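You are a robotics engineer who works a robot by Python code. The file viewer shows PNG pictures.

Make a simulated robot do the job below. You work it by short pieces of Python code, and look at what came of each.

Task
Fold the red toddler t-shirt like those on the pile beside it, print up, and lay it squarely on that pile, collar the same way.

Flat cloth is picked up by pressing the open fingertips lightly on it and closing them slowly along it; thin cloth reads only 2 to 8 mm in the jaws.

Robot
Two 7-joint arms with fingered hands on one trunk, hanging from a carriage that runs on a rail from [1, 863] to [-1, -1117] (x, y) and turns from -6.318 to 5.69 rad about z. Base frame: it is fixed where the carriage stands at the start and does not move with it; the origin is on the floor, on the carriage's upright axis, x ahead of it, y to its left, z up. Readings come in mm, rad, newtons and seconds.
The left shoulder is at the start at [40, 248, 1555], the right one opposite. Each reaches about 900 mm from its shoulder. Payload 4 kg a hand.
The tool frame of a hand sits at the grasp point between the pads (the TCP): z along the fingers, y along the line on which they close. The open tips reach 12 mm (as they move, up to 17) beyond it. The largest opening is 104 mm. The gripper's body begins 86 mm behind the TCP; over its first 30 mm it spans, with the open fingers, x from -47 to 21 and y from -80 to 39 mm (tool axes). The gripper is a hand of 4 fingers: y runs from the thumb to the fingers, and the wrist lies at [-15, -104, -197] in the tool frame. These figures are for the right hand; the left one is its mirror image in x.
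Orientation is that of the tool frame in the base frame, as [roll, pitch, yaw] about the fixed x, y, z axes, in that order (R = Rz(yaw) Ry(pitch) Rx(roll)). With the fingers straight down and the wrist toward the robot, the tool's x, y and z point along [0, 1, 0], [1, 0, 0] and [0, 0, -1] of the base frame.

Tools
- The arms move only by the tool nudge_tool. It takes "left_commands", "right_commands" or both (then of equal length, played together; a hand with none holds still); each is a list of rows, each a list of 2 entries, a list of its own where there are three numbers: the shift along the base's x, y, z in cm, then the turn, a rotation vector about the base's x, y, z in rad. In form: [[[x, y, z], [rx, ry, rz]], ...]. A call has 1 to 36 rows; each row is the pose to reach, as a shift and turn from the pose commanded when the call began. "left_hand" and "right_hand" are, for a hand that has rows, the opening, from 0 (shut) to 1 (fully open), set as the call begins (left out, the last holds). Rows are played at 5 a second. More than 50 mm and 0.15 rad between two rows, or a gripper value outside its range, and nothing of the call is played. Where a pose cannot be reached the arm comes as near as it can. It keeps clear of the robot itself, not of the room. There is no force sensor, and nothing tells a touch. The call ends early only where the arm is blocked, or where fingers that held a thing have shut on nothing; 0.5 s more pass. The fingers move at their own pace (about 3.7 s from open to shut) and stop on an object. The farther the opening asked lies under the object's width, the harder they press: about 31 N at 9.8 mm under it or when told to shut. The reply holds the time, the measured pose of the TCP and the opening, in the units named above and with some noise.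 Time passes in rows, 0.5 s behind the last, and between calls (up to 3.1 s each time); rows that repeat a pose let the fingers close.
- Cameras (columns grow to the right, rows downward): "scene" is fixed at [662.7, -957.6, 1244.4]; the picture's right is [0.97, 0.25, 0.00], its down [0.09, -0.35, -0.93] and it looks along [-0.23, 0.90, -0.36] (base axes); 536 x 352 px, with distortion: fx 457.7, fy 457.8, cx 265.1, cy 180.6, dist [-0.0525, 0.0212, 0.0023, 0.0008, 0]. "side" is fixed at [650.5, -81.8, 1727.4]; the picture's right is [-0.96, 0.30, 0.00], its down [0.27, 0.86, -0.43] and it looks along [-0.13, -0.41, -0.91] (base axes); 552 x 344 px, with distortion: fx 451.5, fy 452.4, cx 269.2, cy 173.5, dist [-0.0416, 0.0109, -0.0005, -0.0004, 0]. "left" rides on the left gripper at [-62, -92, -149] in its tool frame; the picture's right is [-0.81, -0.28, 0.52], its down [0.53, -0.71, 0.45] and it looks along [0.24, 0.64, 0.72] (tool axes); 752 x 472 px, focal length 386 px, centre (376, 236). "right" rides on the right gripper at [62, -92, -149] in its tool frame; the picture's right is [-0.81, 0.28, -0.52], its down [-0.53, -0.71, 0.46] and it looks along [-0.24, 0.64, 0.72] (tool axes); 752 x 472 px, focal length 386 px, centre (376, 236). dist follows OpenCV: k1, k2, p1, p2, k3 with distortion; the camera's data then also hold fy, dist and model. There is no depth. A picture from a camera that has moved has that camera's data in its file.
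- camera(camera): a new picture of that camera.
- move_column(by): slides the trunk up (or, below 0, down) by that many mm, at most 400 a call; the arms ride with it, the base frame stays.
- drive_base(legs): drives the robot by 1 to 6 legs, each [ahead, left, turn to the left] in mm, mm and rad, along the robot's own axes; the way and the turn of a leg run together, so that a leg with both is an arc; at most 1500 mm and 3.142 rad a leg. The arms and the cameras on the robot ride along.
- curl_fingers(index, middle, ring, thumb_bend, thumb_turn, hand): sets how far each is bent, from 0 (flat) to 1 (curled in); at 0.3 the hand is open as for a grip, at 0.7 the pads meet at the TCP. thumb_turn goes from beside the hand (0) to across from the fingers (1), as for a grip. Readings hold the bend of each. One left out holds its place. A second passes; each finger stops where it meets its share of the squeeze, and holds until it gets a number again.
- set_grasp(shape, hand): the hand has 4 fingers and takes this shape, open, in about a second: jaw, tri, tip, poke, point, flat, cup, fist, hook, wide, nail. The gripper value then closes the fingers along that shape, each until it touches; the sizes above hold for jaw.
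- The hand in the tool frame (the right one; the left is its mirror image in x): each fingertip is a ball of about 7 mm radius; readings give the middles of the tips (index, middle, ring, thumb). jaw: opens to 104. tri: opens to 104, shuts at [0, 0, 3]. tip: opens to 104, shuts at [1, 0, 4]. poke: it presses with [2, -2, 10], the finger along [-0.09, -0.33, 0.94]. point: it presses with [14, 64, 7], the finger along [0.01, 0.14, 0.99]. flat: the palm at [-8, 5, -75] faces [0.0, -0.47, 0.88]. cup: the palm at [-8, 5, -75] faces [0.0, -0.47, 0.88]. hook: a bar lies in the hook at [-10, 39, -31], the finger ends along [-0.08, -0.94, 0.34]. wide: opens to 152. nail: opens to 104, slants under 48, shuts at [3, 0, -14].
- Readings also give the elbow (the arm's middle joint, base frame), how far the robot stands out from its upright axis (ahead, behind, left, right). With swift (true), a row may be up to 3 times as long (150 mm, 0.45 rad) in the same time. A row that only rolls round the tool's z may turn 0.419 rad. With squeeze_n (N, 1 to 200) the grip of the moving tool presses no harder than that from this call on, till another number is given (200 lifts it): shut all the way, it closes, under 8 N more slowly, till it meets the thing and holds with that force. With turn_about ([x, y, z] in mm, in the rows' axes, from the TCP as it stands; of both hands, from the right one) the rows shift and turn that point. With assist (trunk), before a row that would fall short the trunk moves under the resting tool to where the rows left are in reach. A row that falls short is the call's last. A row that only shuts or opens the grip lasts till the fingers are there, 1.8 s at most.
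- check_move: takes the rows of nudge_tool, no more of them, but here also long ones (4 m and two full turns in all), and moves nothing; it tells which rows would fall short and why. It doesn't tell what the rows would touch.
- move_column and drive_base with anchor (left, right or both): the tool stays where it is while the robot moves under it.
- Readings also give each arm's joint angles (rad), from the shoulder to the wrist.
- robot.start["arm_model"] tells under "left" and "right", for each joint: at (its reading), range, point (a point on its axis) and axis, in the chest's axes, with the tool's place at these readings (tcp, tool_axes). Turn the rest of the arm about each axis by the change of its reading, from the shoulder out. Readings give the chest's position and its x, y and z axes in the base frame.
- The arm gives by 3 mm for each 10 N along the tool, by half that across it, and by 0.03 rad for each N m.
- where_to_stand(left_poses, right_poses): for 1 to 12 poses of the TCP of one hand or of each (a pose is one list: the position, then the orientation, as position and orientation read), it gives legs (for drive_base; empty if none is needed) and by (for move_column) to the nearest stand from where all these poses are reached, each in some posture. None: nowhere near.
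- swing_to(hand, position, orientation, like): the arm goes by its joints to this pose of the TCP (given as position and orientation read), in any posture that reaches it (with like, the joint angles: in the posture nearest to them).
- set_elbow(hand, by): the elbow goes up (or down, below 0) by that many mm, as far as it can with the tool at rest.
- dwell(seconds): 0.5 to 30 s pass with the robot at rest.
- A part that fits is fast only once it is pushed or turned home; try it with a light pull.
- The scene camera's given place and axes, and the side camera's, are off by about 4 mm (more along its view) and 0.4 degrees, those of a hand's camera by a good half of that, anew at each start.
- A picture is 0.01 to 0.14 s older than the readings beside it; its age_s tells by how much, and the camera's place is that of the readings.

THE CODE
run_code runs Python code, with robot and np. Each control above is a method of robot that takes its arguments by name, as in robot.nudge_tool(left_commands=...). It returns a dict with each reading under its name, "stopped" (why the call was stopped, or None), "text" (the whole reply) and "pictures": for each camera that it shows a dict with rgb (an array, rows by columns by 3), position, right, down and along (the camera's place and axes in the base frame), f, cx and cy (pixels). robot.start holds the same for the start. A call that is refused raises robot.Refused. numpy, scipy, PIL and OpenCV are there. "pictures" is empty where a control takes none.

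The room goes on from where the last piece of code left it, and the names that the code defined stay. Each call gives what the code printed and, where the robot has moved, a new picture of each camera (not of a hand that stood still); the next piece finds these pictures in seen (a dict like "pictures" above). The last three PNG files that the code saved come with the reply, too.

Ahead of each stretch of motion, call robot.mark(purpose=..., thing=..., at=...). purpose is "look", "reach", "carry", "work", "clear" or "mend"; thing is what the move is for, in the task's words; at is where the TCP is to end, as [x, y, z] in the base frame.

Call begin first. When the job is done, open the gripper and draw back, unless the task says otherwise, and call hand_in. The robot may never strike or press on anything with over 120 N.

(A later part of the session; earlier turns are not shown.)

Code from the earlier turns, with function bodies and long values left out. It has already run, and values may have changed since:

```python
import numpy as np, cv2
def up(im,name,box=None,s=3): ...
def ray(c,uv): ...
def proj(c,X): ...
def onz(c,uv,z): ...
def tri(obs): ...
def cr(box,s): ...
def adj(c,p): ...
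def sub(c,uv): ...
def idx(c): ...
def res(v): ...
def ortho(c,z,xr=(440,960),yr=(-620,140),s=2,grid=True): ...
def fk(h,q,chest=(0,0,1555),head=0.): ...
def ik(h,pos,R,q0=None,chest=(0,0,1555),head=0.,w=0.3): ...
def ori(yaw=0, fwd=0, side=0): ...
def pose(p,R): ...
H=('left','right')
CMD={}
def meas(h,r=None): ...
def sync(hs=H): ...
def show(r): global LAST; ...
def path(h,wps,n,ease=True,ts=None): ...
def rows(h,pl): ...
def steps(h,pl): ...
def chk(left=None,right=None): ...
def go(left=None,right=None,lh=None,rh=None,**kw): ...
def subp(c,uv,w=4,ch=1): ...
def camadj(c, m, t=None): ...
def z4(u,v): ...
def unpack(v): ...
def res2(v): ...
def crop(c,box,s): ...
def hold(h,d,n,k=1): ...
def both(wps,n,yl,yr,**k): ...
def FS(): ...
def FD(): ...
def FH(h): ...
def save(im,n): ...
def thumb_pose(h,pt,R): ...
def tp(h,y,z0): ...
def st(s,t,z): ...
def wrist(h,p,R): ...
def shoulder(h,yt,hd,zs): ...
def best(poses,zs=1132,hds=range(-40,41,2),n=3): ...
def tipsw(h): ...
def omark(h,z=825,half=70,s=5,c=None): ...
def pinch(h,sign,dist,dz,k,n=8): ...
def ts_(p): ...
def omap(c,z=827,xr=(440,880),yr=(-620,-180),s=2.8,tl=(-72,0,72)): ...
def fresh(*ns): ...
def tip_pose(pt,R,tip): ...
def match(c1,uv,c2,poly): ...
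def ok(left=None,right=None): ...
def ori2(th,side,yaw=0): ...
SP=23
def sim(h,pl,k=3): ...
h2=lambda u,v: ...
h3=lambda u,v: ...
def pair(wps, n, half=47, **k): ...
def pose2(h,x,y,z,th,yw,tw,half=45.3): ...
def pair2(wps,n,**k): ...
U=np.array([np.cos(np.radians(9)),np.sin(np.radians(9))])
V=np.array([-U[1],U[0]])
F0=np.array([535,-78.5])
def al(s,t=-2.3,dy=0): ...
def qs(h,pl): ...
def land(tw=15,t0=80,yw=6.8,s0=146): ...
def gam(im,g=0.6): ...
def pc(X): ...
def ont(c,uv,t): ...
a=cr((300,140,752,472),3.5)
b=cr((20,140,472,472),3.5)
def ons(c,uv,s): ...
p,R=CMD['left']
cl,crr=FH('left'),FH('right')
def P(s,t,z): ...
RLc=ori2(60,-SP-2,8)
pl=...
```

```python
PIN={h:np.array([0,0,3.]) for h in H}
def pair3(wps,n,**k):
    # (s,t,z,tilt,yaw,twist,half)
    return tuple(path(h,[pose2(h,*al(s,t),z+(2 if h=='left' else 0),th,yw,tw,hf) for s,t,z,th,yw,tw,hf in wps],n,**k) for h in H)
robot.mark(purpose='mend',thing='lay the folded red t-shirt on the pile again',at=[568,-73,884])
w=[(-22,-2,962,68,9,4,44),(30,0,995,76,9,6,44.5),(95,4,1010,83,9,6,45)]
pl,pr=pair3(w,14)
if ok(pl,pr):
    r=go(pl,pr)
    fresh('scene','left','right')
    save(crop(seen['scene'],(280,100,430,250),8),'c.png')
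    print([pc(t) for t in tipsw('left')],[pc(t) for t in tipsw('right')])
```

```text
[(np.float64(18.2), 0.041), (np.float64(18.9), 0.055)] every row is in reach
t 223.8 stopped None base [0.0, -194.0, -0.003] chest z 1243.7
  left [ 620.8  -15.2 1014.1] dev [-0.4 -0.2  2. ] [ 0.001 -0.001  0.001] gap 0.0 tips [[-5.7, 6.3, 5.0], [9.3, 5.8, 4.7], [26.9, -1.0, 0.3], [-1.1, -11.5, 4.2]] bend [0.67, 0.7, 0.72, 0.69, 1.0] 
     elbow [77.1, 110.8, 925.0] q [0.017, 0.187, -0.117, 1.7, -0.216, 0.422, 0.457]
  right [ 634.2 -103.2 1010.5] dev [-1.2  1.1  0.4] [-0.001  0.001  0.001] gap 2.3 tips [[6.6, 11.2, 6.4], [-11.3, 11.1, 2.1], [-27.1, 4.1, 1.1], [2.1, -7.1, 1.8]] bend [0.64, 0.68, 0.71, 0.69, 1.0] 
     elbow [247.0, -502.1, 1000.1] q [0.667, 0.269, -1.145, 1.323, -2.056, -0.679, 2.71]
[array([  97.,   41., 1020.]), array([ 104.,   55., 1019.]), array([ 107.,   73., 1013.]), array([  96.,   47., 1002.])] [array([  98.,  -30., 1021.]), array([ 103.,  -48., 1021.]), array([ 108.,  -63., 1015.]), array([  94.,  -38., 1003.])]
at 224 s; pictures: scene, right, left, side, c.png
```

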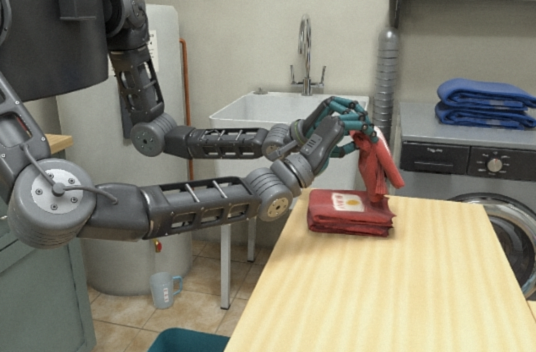

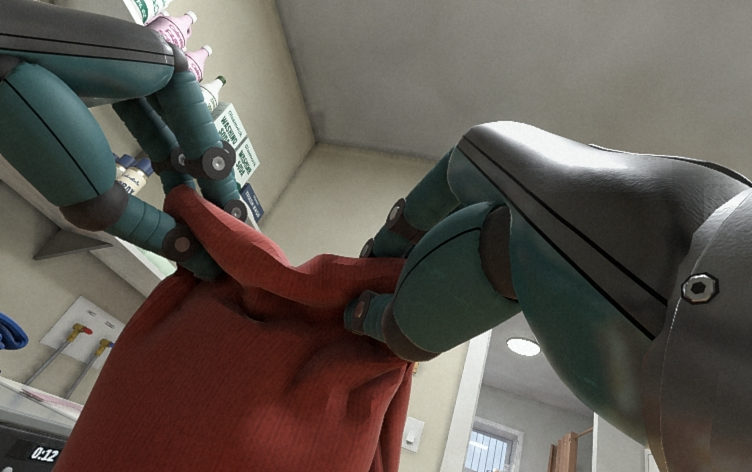

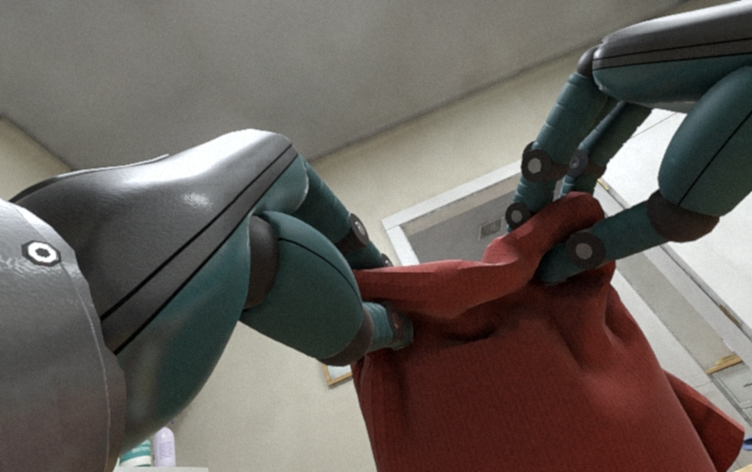

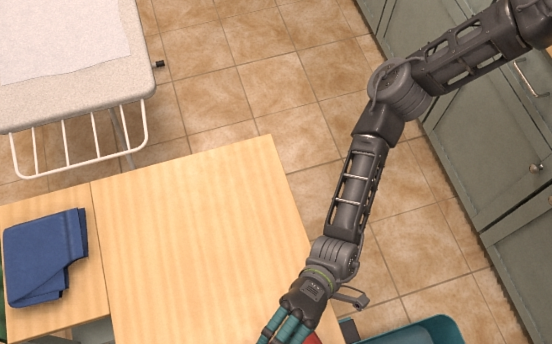

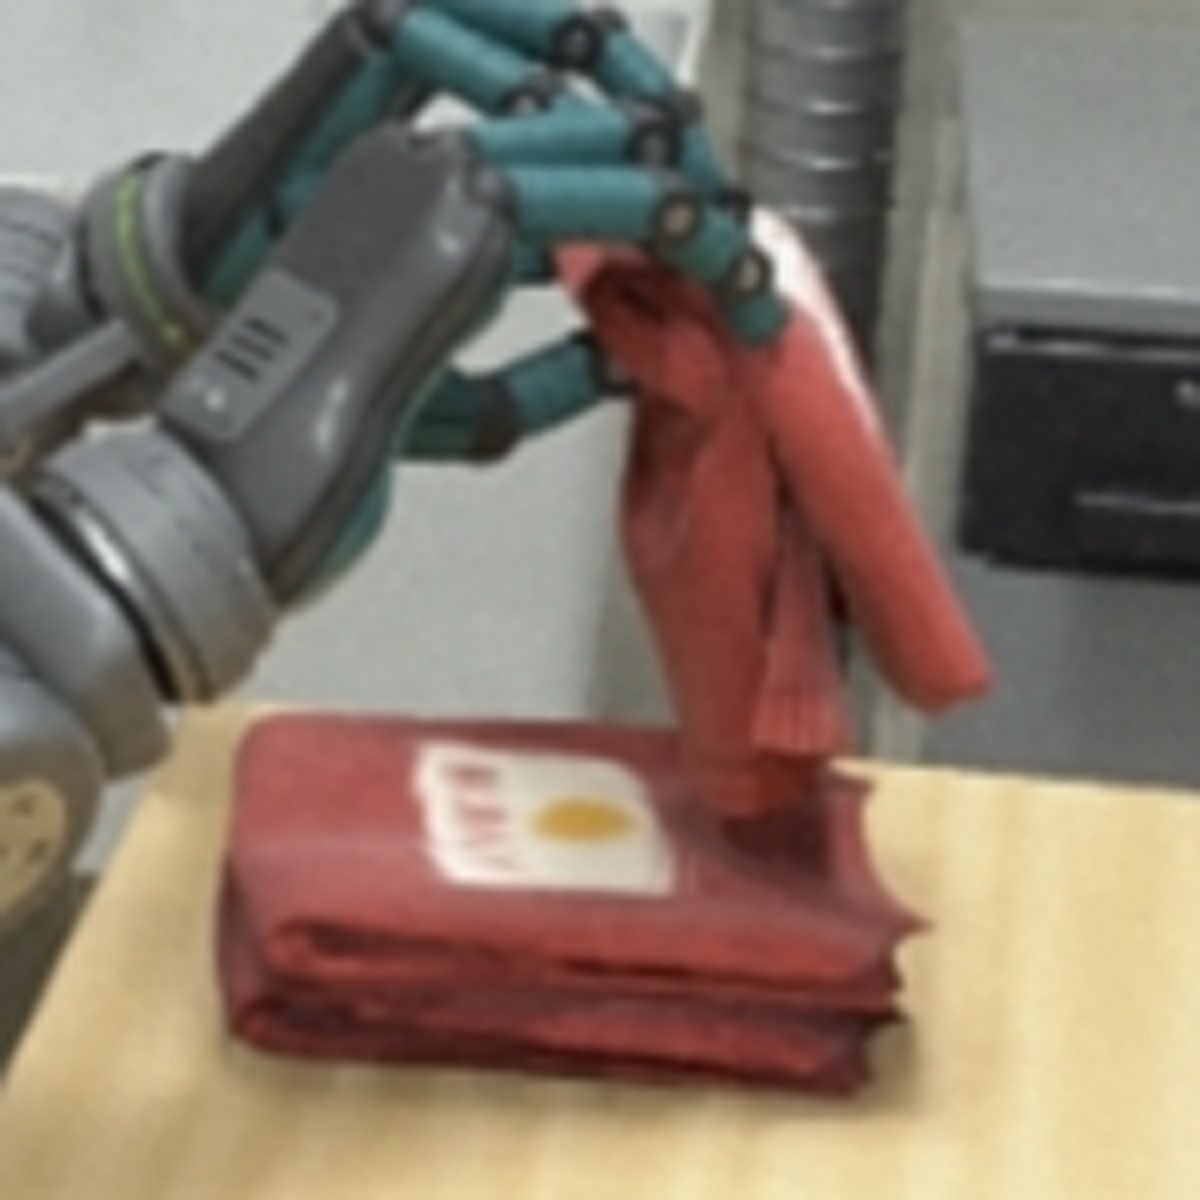

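```python
cl,crr,cs=FH('left'),FH('right'),FS();c8=cr((280,100,430,250),8)
for uv in [(758,748),(800,752),(838,752)]:
    X,e=tri([(cl,(741,428)),(cs,c8(*uv))]);print('flap',pc(X),e)
print('hem R',[ont(cs,c8(735,815),t) for t in (-70,-60,-50,-40)])
print('hem rear',[ont(cs,c8(682,745),t) for t in (-50,0,30,65)])
print('Rsh',[ont(cs,c8(930,712),t) for t in (-75,-60)])
for s in (115,125,135): print(s,'L edge',ons(crr,(58,468),s),'R edge',ons(cl,(703,468),s))
save(gam(crop(seen['left'],(560,280,752,472),5)),'b.png')
acc=np.mean([robot.camera(camera='scene')['pictures']['scene']['rgb'].astype(float) for i in range(6)],0)
save(gam(cv2.resize(acc[135:215,345:415].astype(np.uint8),None,fx=14,fy=14,interpolation=cv2.INTER_CUBIC),0.8),'c.png')
```

```text
flap [113. -77. 915.] [0.4, 0.4]
flap [122. -83. 915.] [1.1, 1.1]
flap [129. -88. 916.] [2.9, 2.9]
hem R [array([111., -70., 894.]), array([112., -60., 890.]), array([114., -50., 886.]), array([115., -40., 881.])]
hem rear [array([ 99., -50., 904.]), array([106.,   0., 883.]), array([110.,  30., 871.]), array([115.,  65., 857.])]
Rsh [array([153., -75., 924.]), array([156., -60., 919.])]
115 L edge [115.  56. 903.] R edge [115. -52. 909.]
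125 L edge [125.  62. 902.] R edge [125. -58. 908.]
135 L edge [135.  68. 900.] R edge [135. -65. 906.]
at 225 s; pictures: b.png, c.png
```

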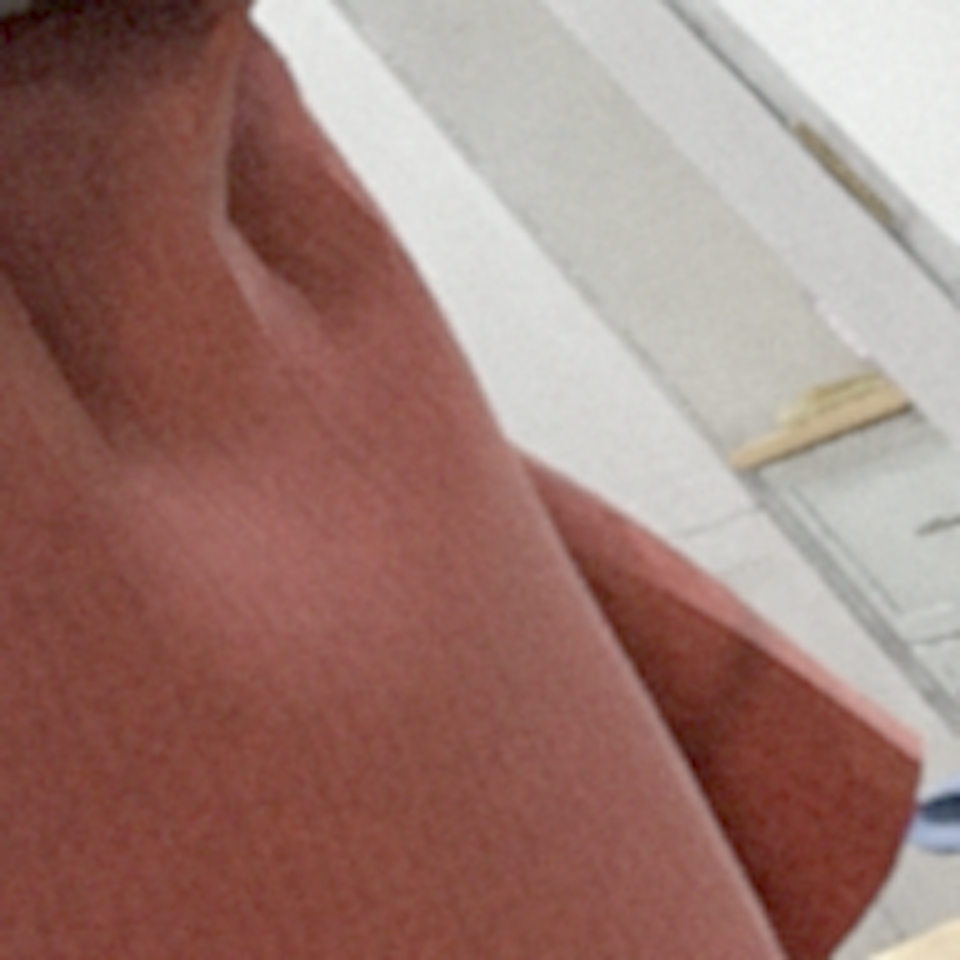

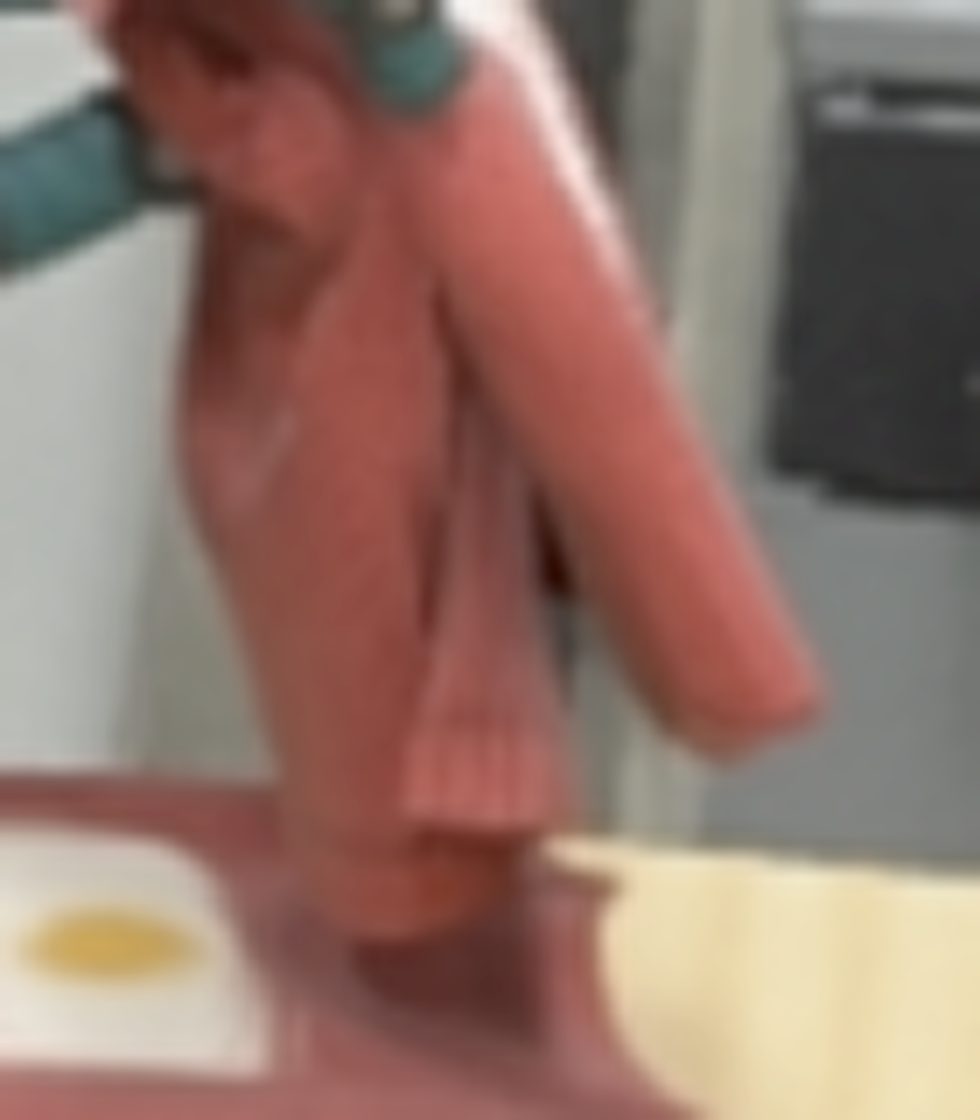

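```python
w=[(135,4,1008,83,9,6,45),(150,4,998,83,9,6,45),(142,4,987,82,9,6,45),(112,3,979,79,9,6,45.5),(82,2,957,72,9,6,46)]
pl,pr=pair3(w,16,ts=[0,4,6.5,8.5,12,16],ease=False)
if ok(pl,pr):
    r=go(pl,pr)
    fresh('scene','left','right')
    save(crop(seen['scene'],(280,110,430,250),8),'c.png')
```

```text
[(np.float64(11.9), 0.031), (np.float64(11.9), 0.031)] every row is in reach
t 228.8 stopped None base [0.0, -194.0, -0.003] chest z 1243.6
  left [608.4 -18.7 961.3] dev [-0.2 -0.6  2.2] [-0.     0.003 -0.001] gap 0.0 tips [[-5.7, 6.3, 5.0], [9.3, 5.8, 4.7], [26.9, -1.0, 0.3], [-1.1, -11.5, 4.2]] bend [0.67, 0.7, 0.72, 0.69, 1.0] 
     elbow [55.1, 118.8, 925.0] q [-0.052, 0.215, -0.147, 1.737, -0.19, 0.274, 0.494]
  right [ 621.8 -108.1  957.4] dev [-1.2  1.2  0.3] [-0.001 -0.001  0.004] gap 1.1 tips [[5.9, 9.9, 6.8], [-12.4, 10.6, 2.2], [-27.1, 4.1, 1.1], [1.8, -7.8, 2.1]] bend [0.64, 0.68, 0.71, 0.69, 1.0] 
     elbow [221.7, -508.0, 981.9] q [0.567, 0.286, -1.087, 1.381, -1.946, -0.532, 2.62]
at 229 s; pictures: scene, right, left, side, c.png
```

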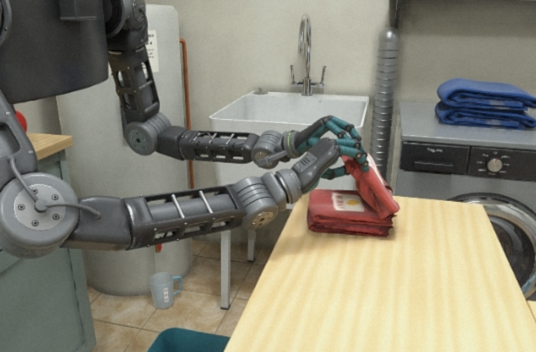

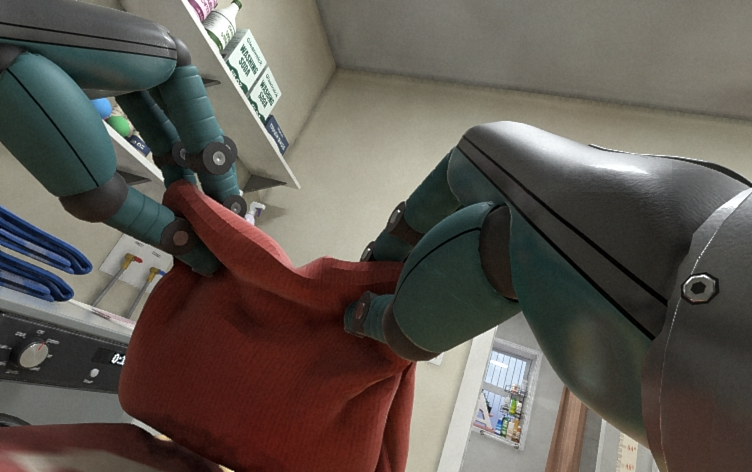

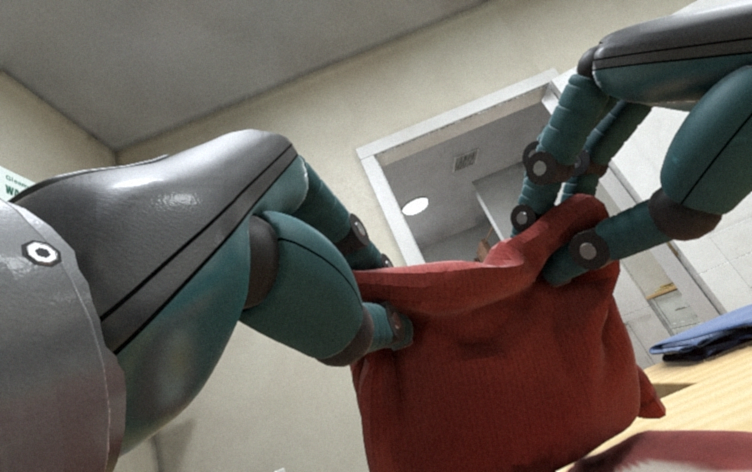

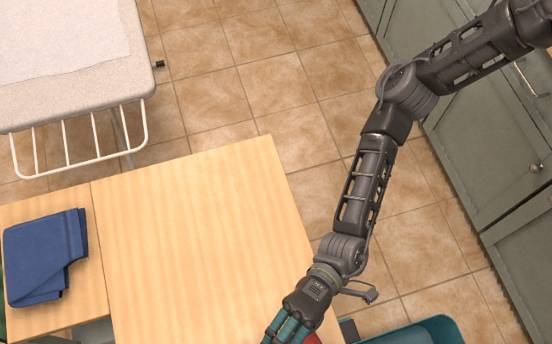

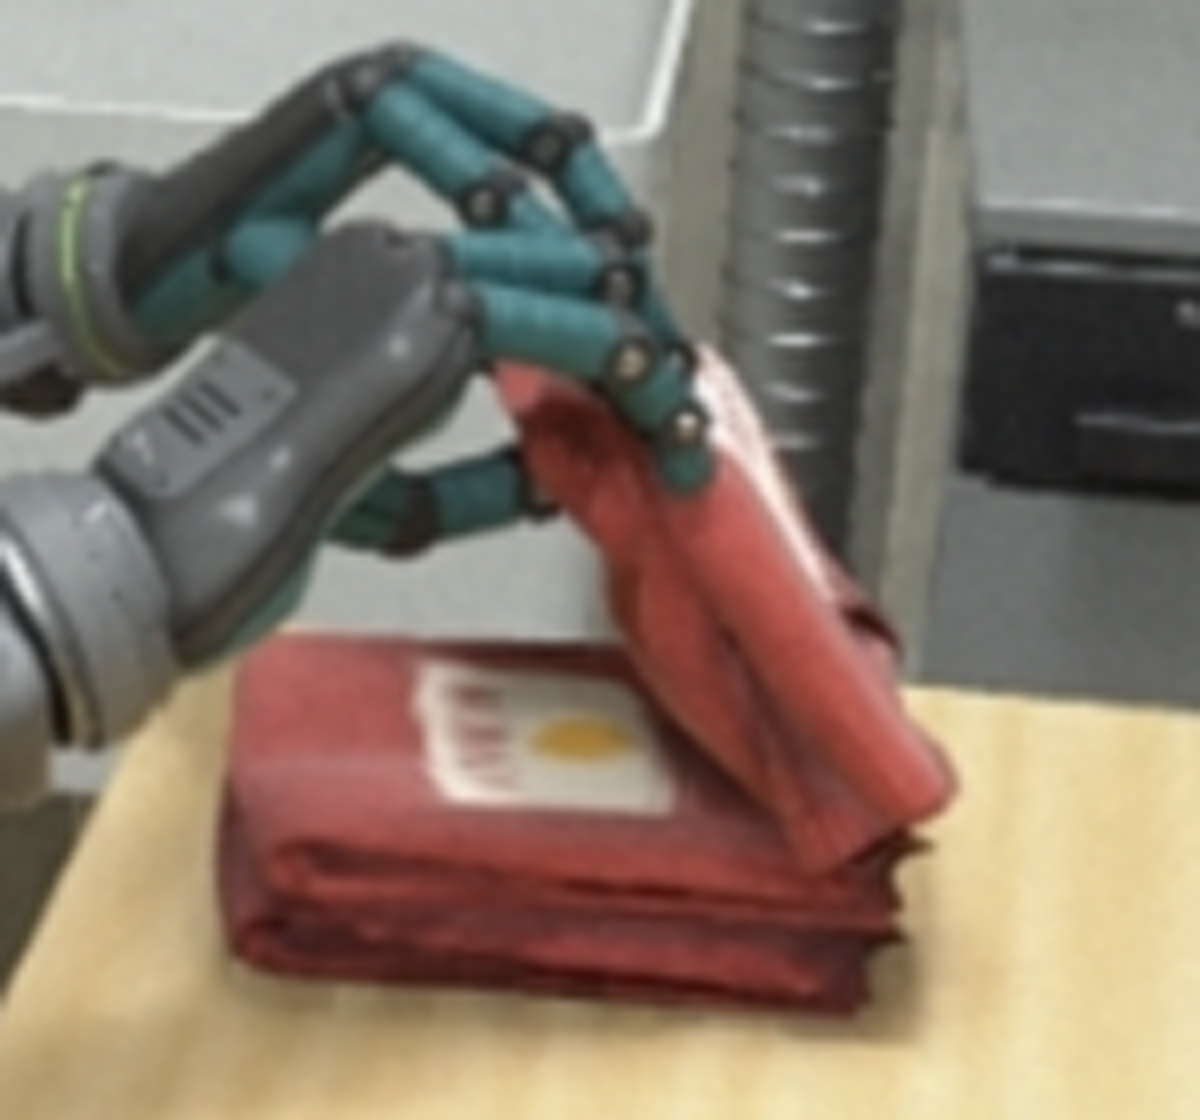

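```python
cl,crr,cs=FH('left'),FH('right'),FS();c8=cr((280,110,430,250),8)
X,e=tri([(cl,(663,415)),(cs,c8(812,870))]);print('flap',pc(X),e)
print('Rsh',[ont(cs,c8(915,822),t) for t in (-80,-70,-60)])
for s in (115,130,145,160): print(s,'L edge',ons(crr,(120,400),s),'R edge',ons(cl,(638,410),s))
save(gam(crop(seen['left'],(500,300,752,472),6)),'a.png');save(gam(crop(seen['right'],(60,280,440,472),4)),'b.png')
acc=np.mean([robot.camera(camera='scene')['pictures']['scene']['rgb'].astype(float) for i in range(6)],0)
save(gam(cv2.resize(acc[165:240,345:415].astype(np.uint8),None,fx=14,fy=14,interpolation=cv2.INTER_CUBIC),0.8),'c.png')
```

```text
flap [130. -80. 863.] [0.9, 0.9]
Rsh [array([153., -80., 878.]), array([155., -70., 873.]), array([157., -60., 869.])]
115 L edge [115.  64. 870.] R edge [115. -61. 873.]
130 L edge [130.  73. 867.] R edge [130. -70. 869.]
145 L edge [145.  82. 863.] R edge [145. -79. 866.]
160 L edge [160.  91. 860.] R edge [160. -88. 862.]
at 229 s; pictures: a.png, b.png, c.png
```

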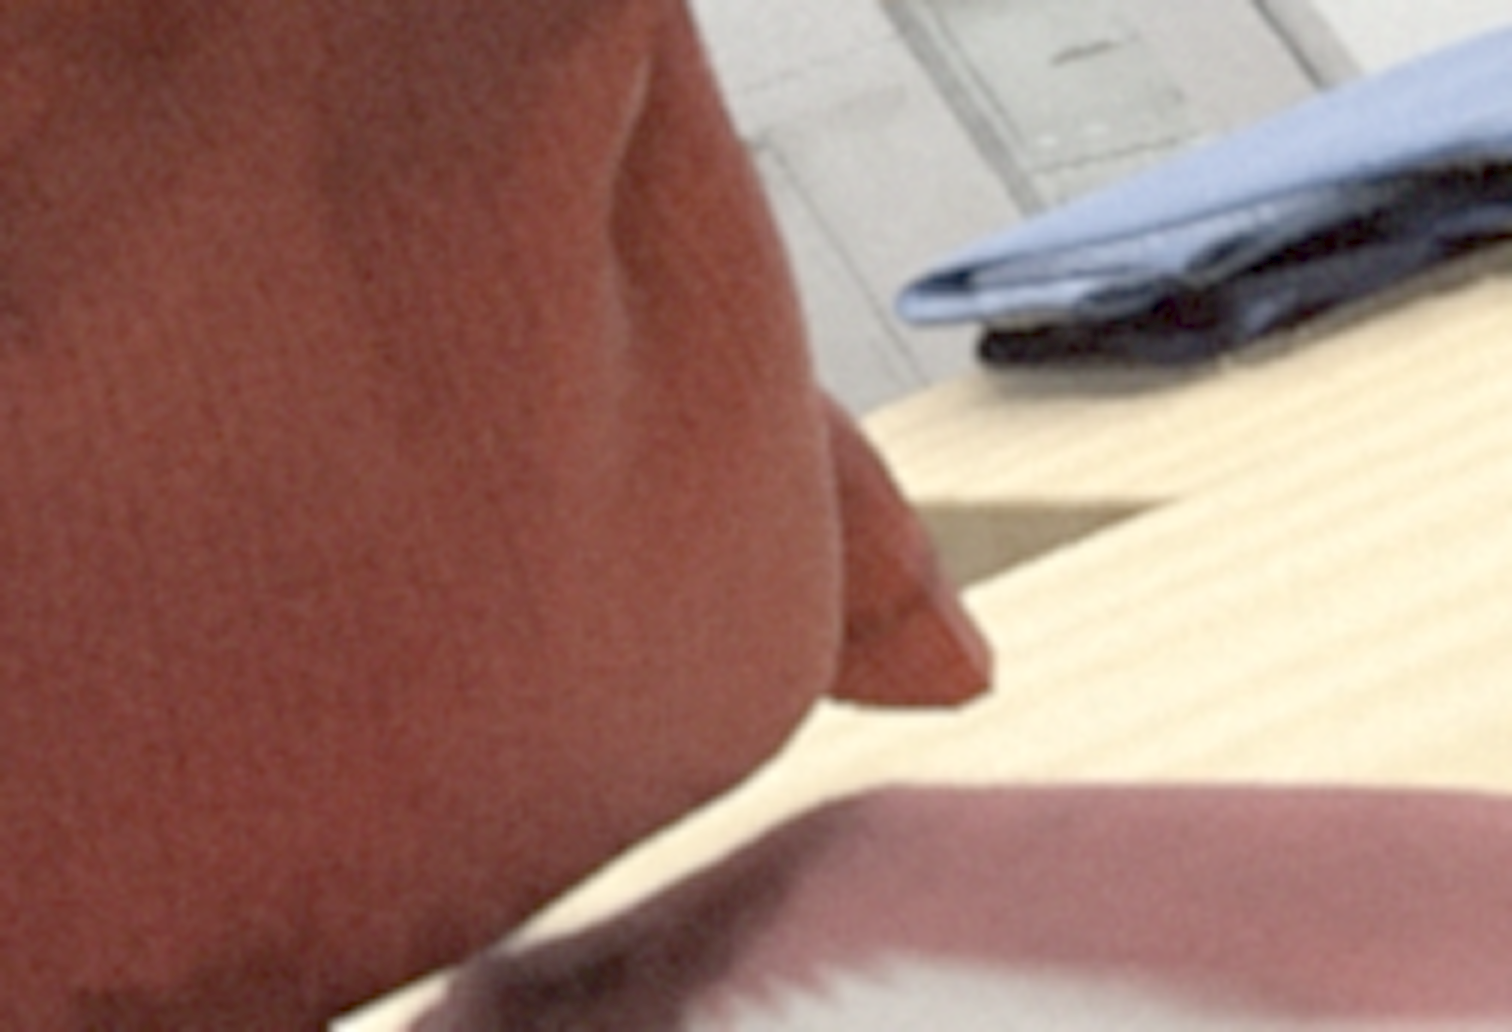

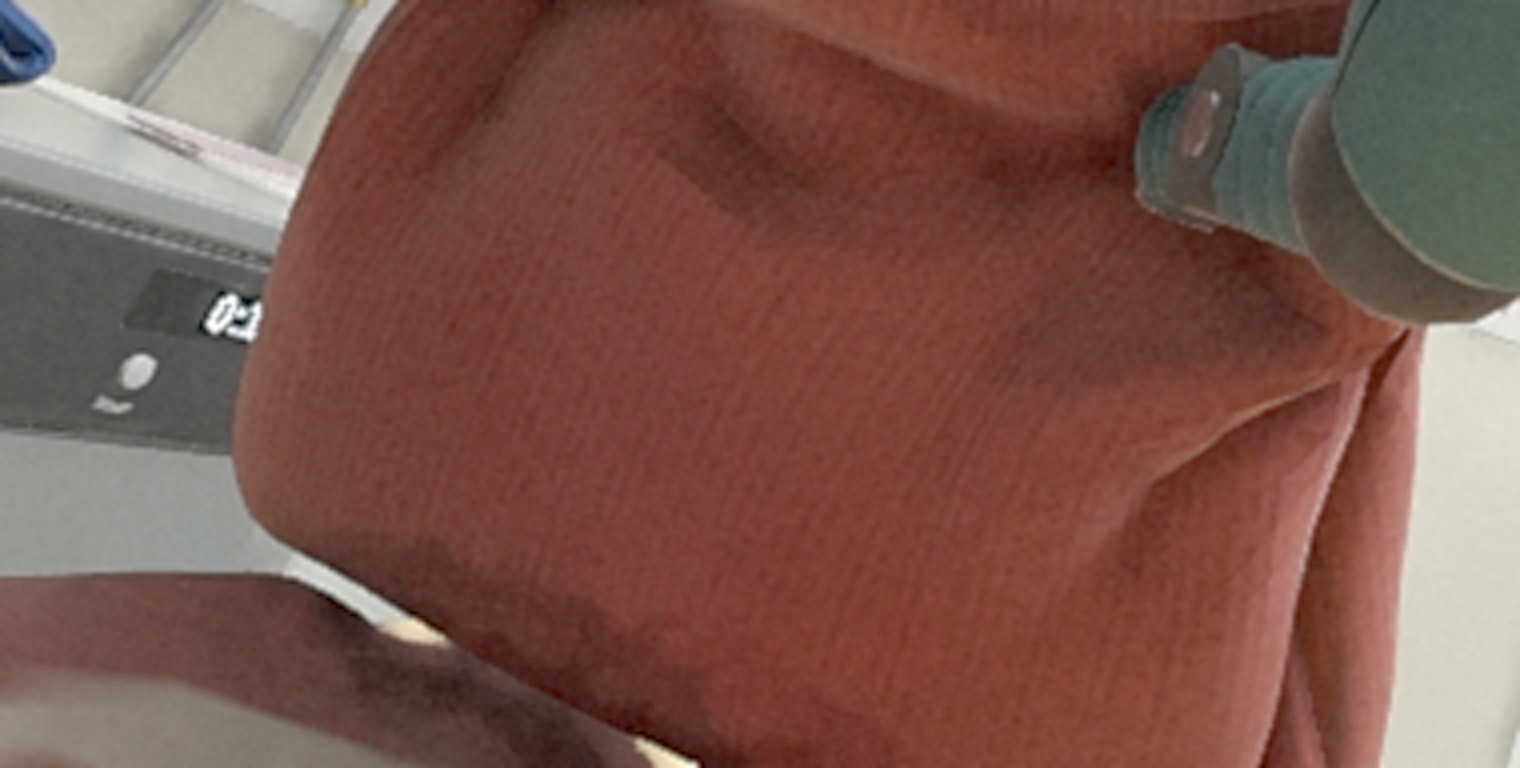

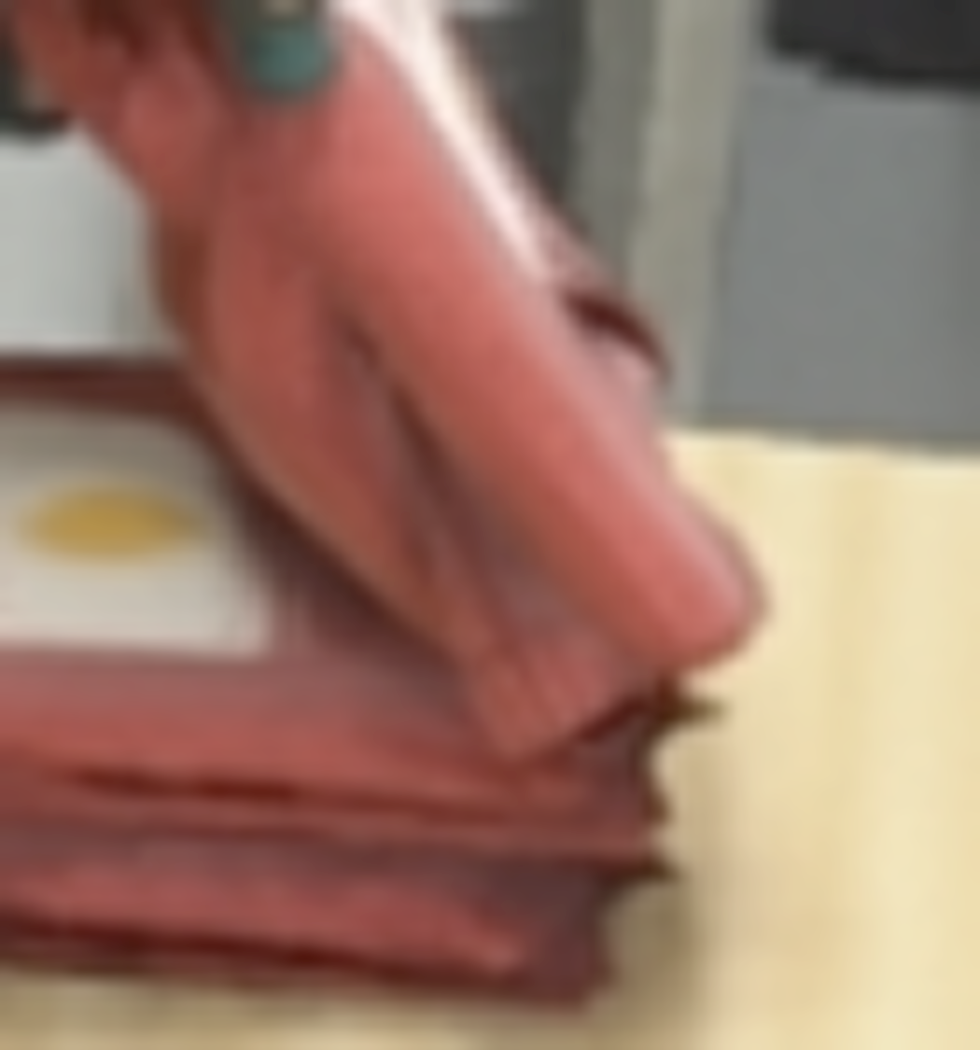

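```python
w=[(59,1,928,65,9,5,47),(43,0.5,903,59,9,4,47.5),(35,0,884,55,9,3,48)]
pl,pr=pair3(w,11)
if ok(pl,pr):
    r=go(pl,pr)
    fresh('scene','left','right')
    save(crop(seen['scene'],(280,140,420,250),9),'c.png')
    save(gam(crop(seen['left'],(300,140,752,472),3.5),.8),'a.png');save(gam(crop(seen['right'],(20,140,472,472),3.5),.8),'b.png')
    print([pc(t) for t in tipsw('left')],[pc(t) for t in tipsw('right')])
```

```text
[(np.float64(9.9), 0.035), (np.float64(9.9), 0.035)] every row is in reach
t 232.0 stopped None base [0.0, -194.0, -0.003] chest z 1243.7
  left [562.4 -26.7 888.1] dev [ 0.3 -1.2  2.1] [-0.002 -0.001 -0.004] gap 0.0 tips [[-5.7, 6.3, 5.0], [9.3, 4.2, 5.0], [26.9, -1.0, 0.3], [-1.1, -11.5, 4.2]] bend [0.67, 0.7, 0.72, 0.7, 1.0] 
     elbow [3.9, 108.9, 925.0] q [-0.211, 0.183, -0.159, 1.841, -0.161, 0.035, 0.513]
  right [ 576.4 -119.5  884.8] dev [-0.7  1.   0.8] [-0.001 -0.003  0.   ] gap 1.1 tips [[5.9, 9.9, 6.8], [-12.4, 10.6, 2.2], [-27.9, 3.7, 0.9], [0.3, -8.4, 3.3]] bend [0.65, 0.69, 0.71, 0.69, 1.0] 
     elbow [139.8, -491.1, 937.9] q [0.253, 0.218, -0.826, 1.534, -1.555, -0.274, 2.084]
[array([ 40.,  39., 892.]), array([ 45.,  53., 887.]), array([ 45.,  71., 882.]), array([ 31.,  45., 877.])] [array([ 43., -38., 890.]), array([ 47., -57., 890.]), array([ 47., -72., 882.]), array([ 32., -46., 876.])]
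at 232 s; pictures: scene, right, left, side, c.png, a.png, b.png
```

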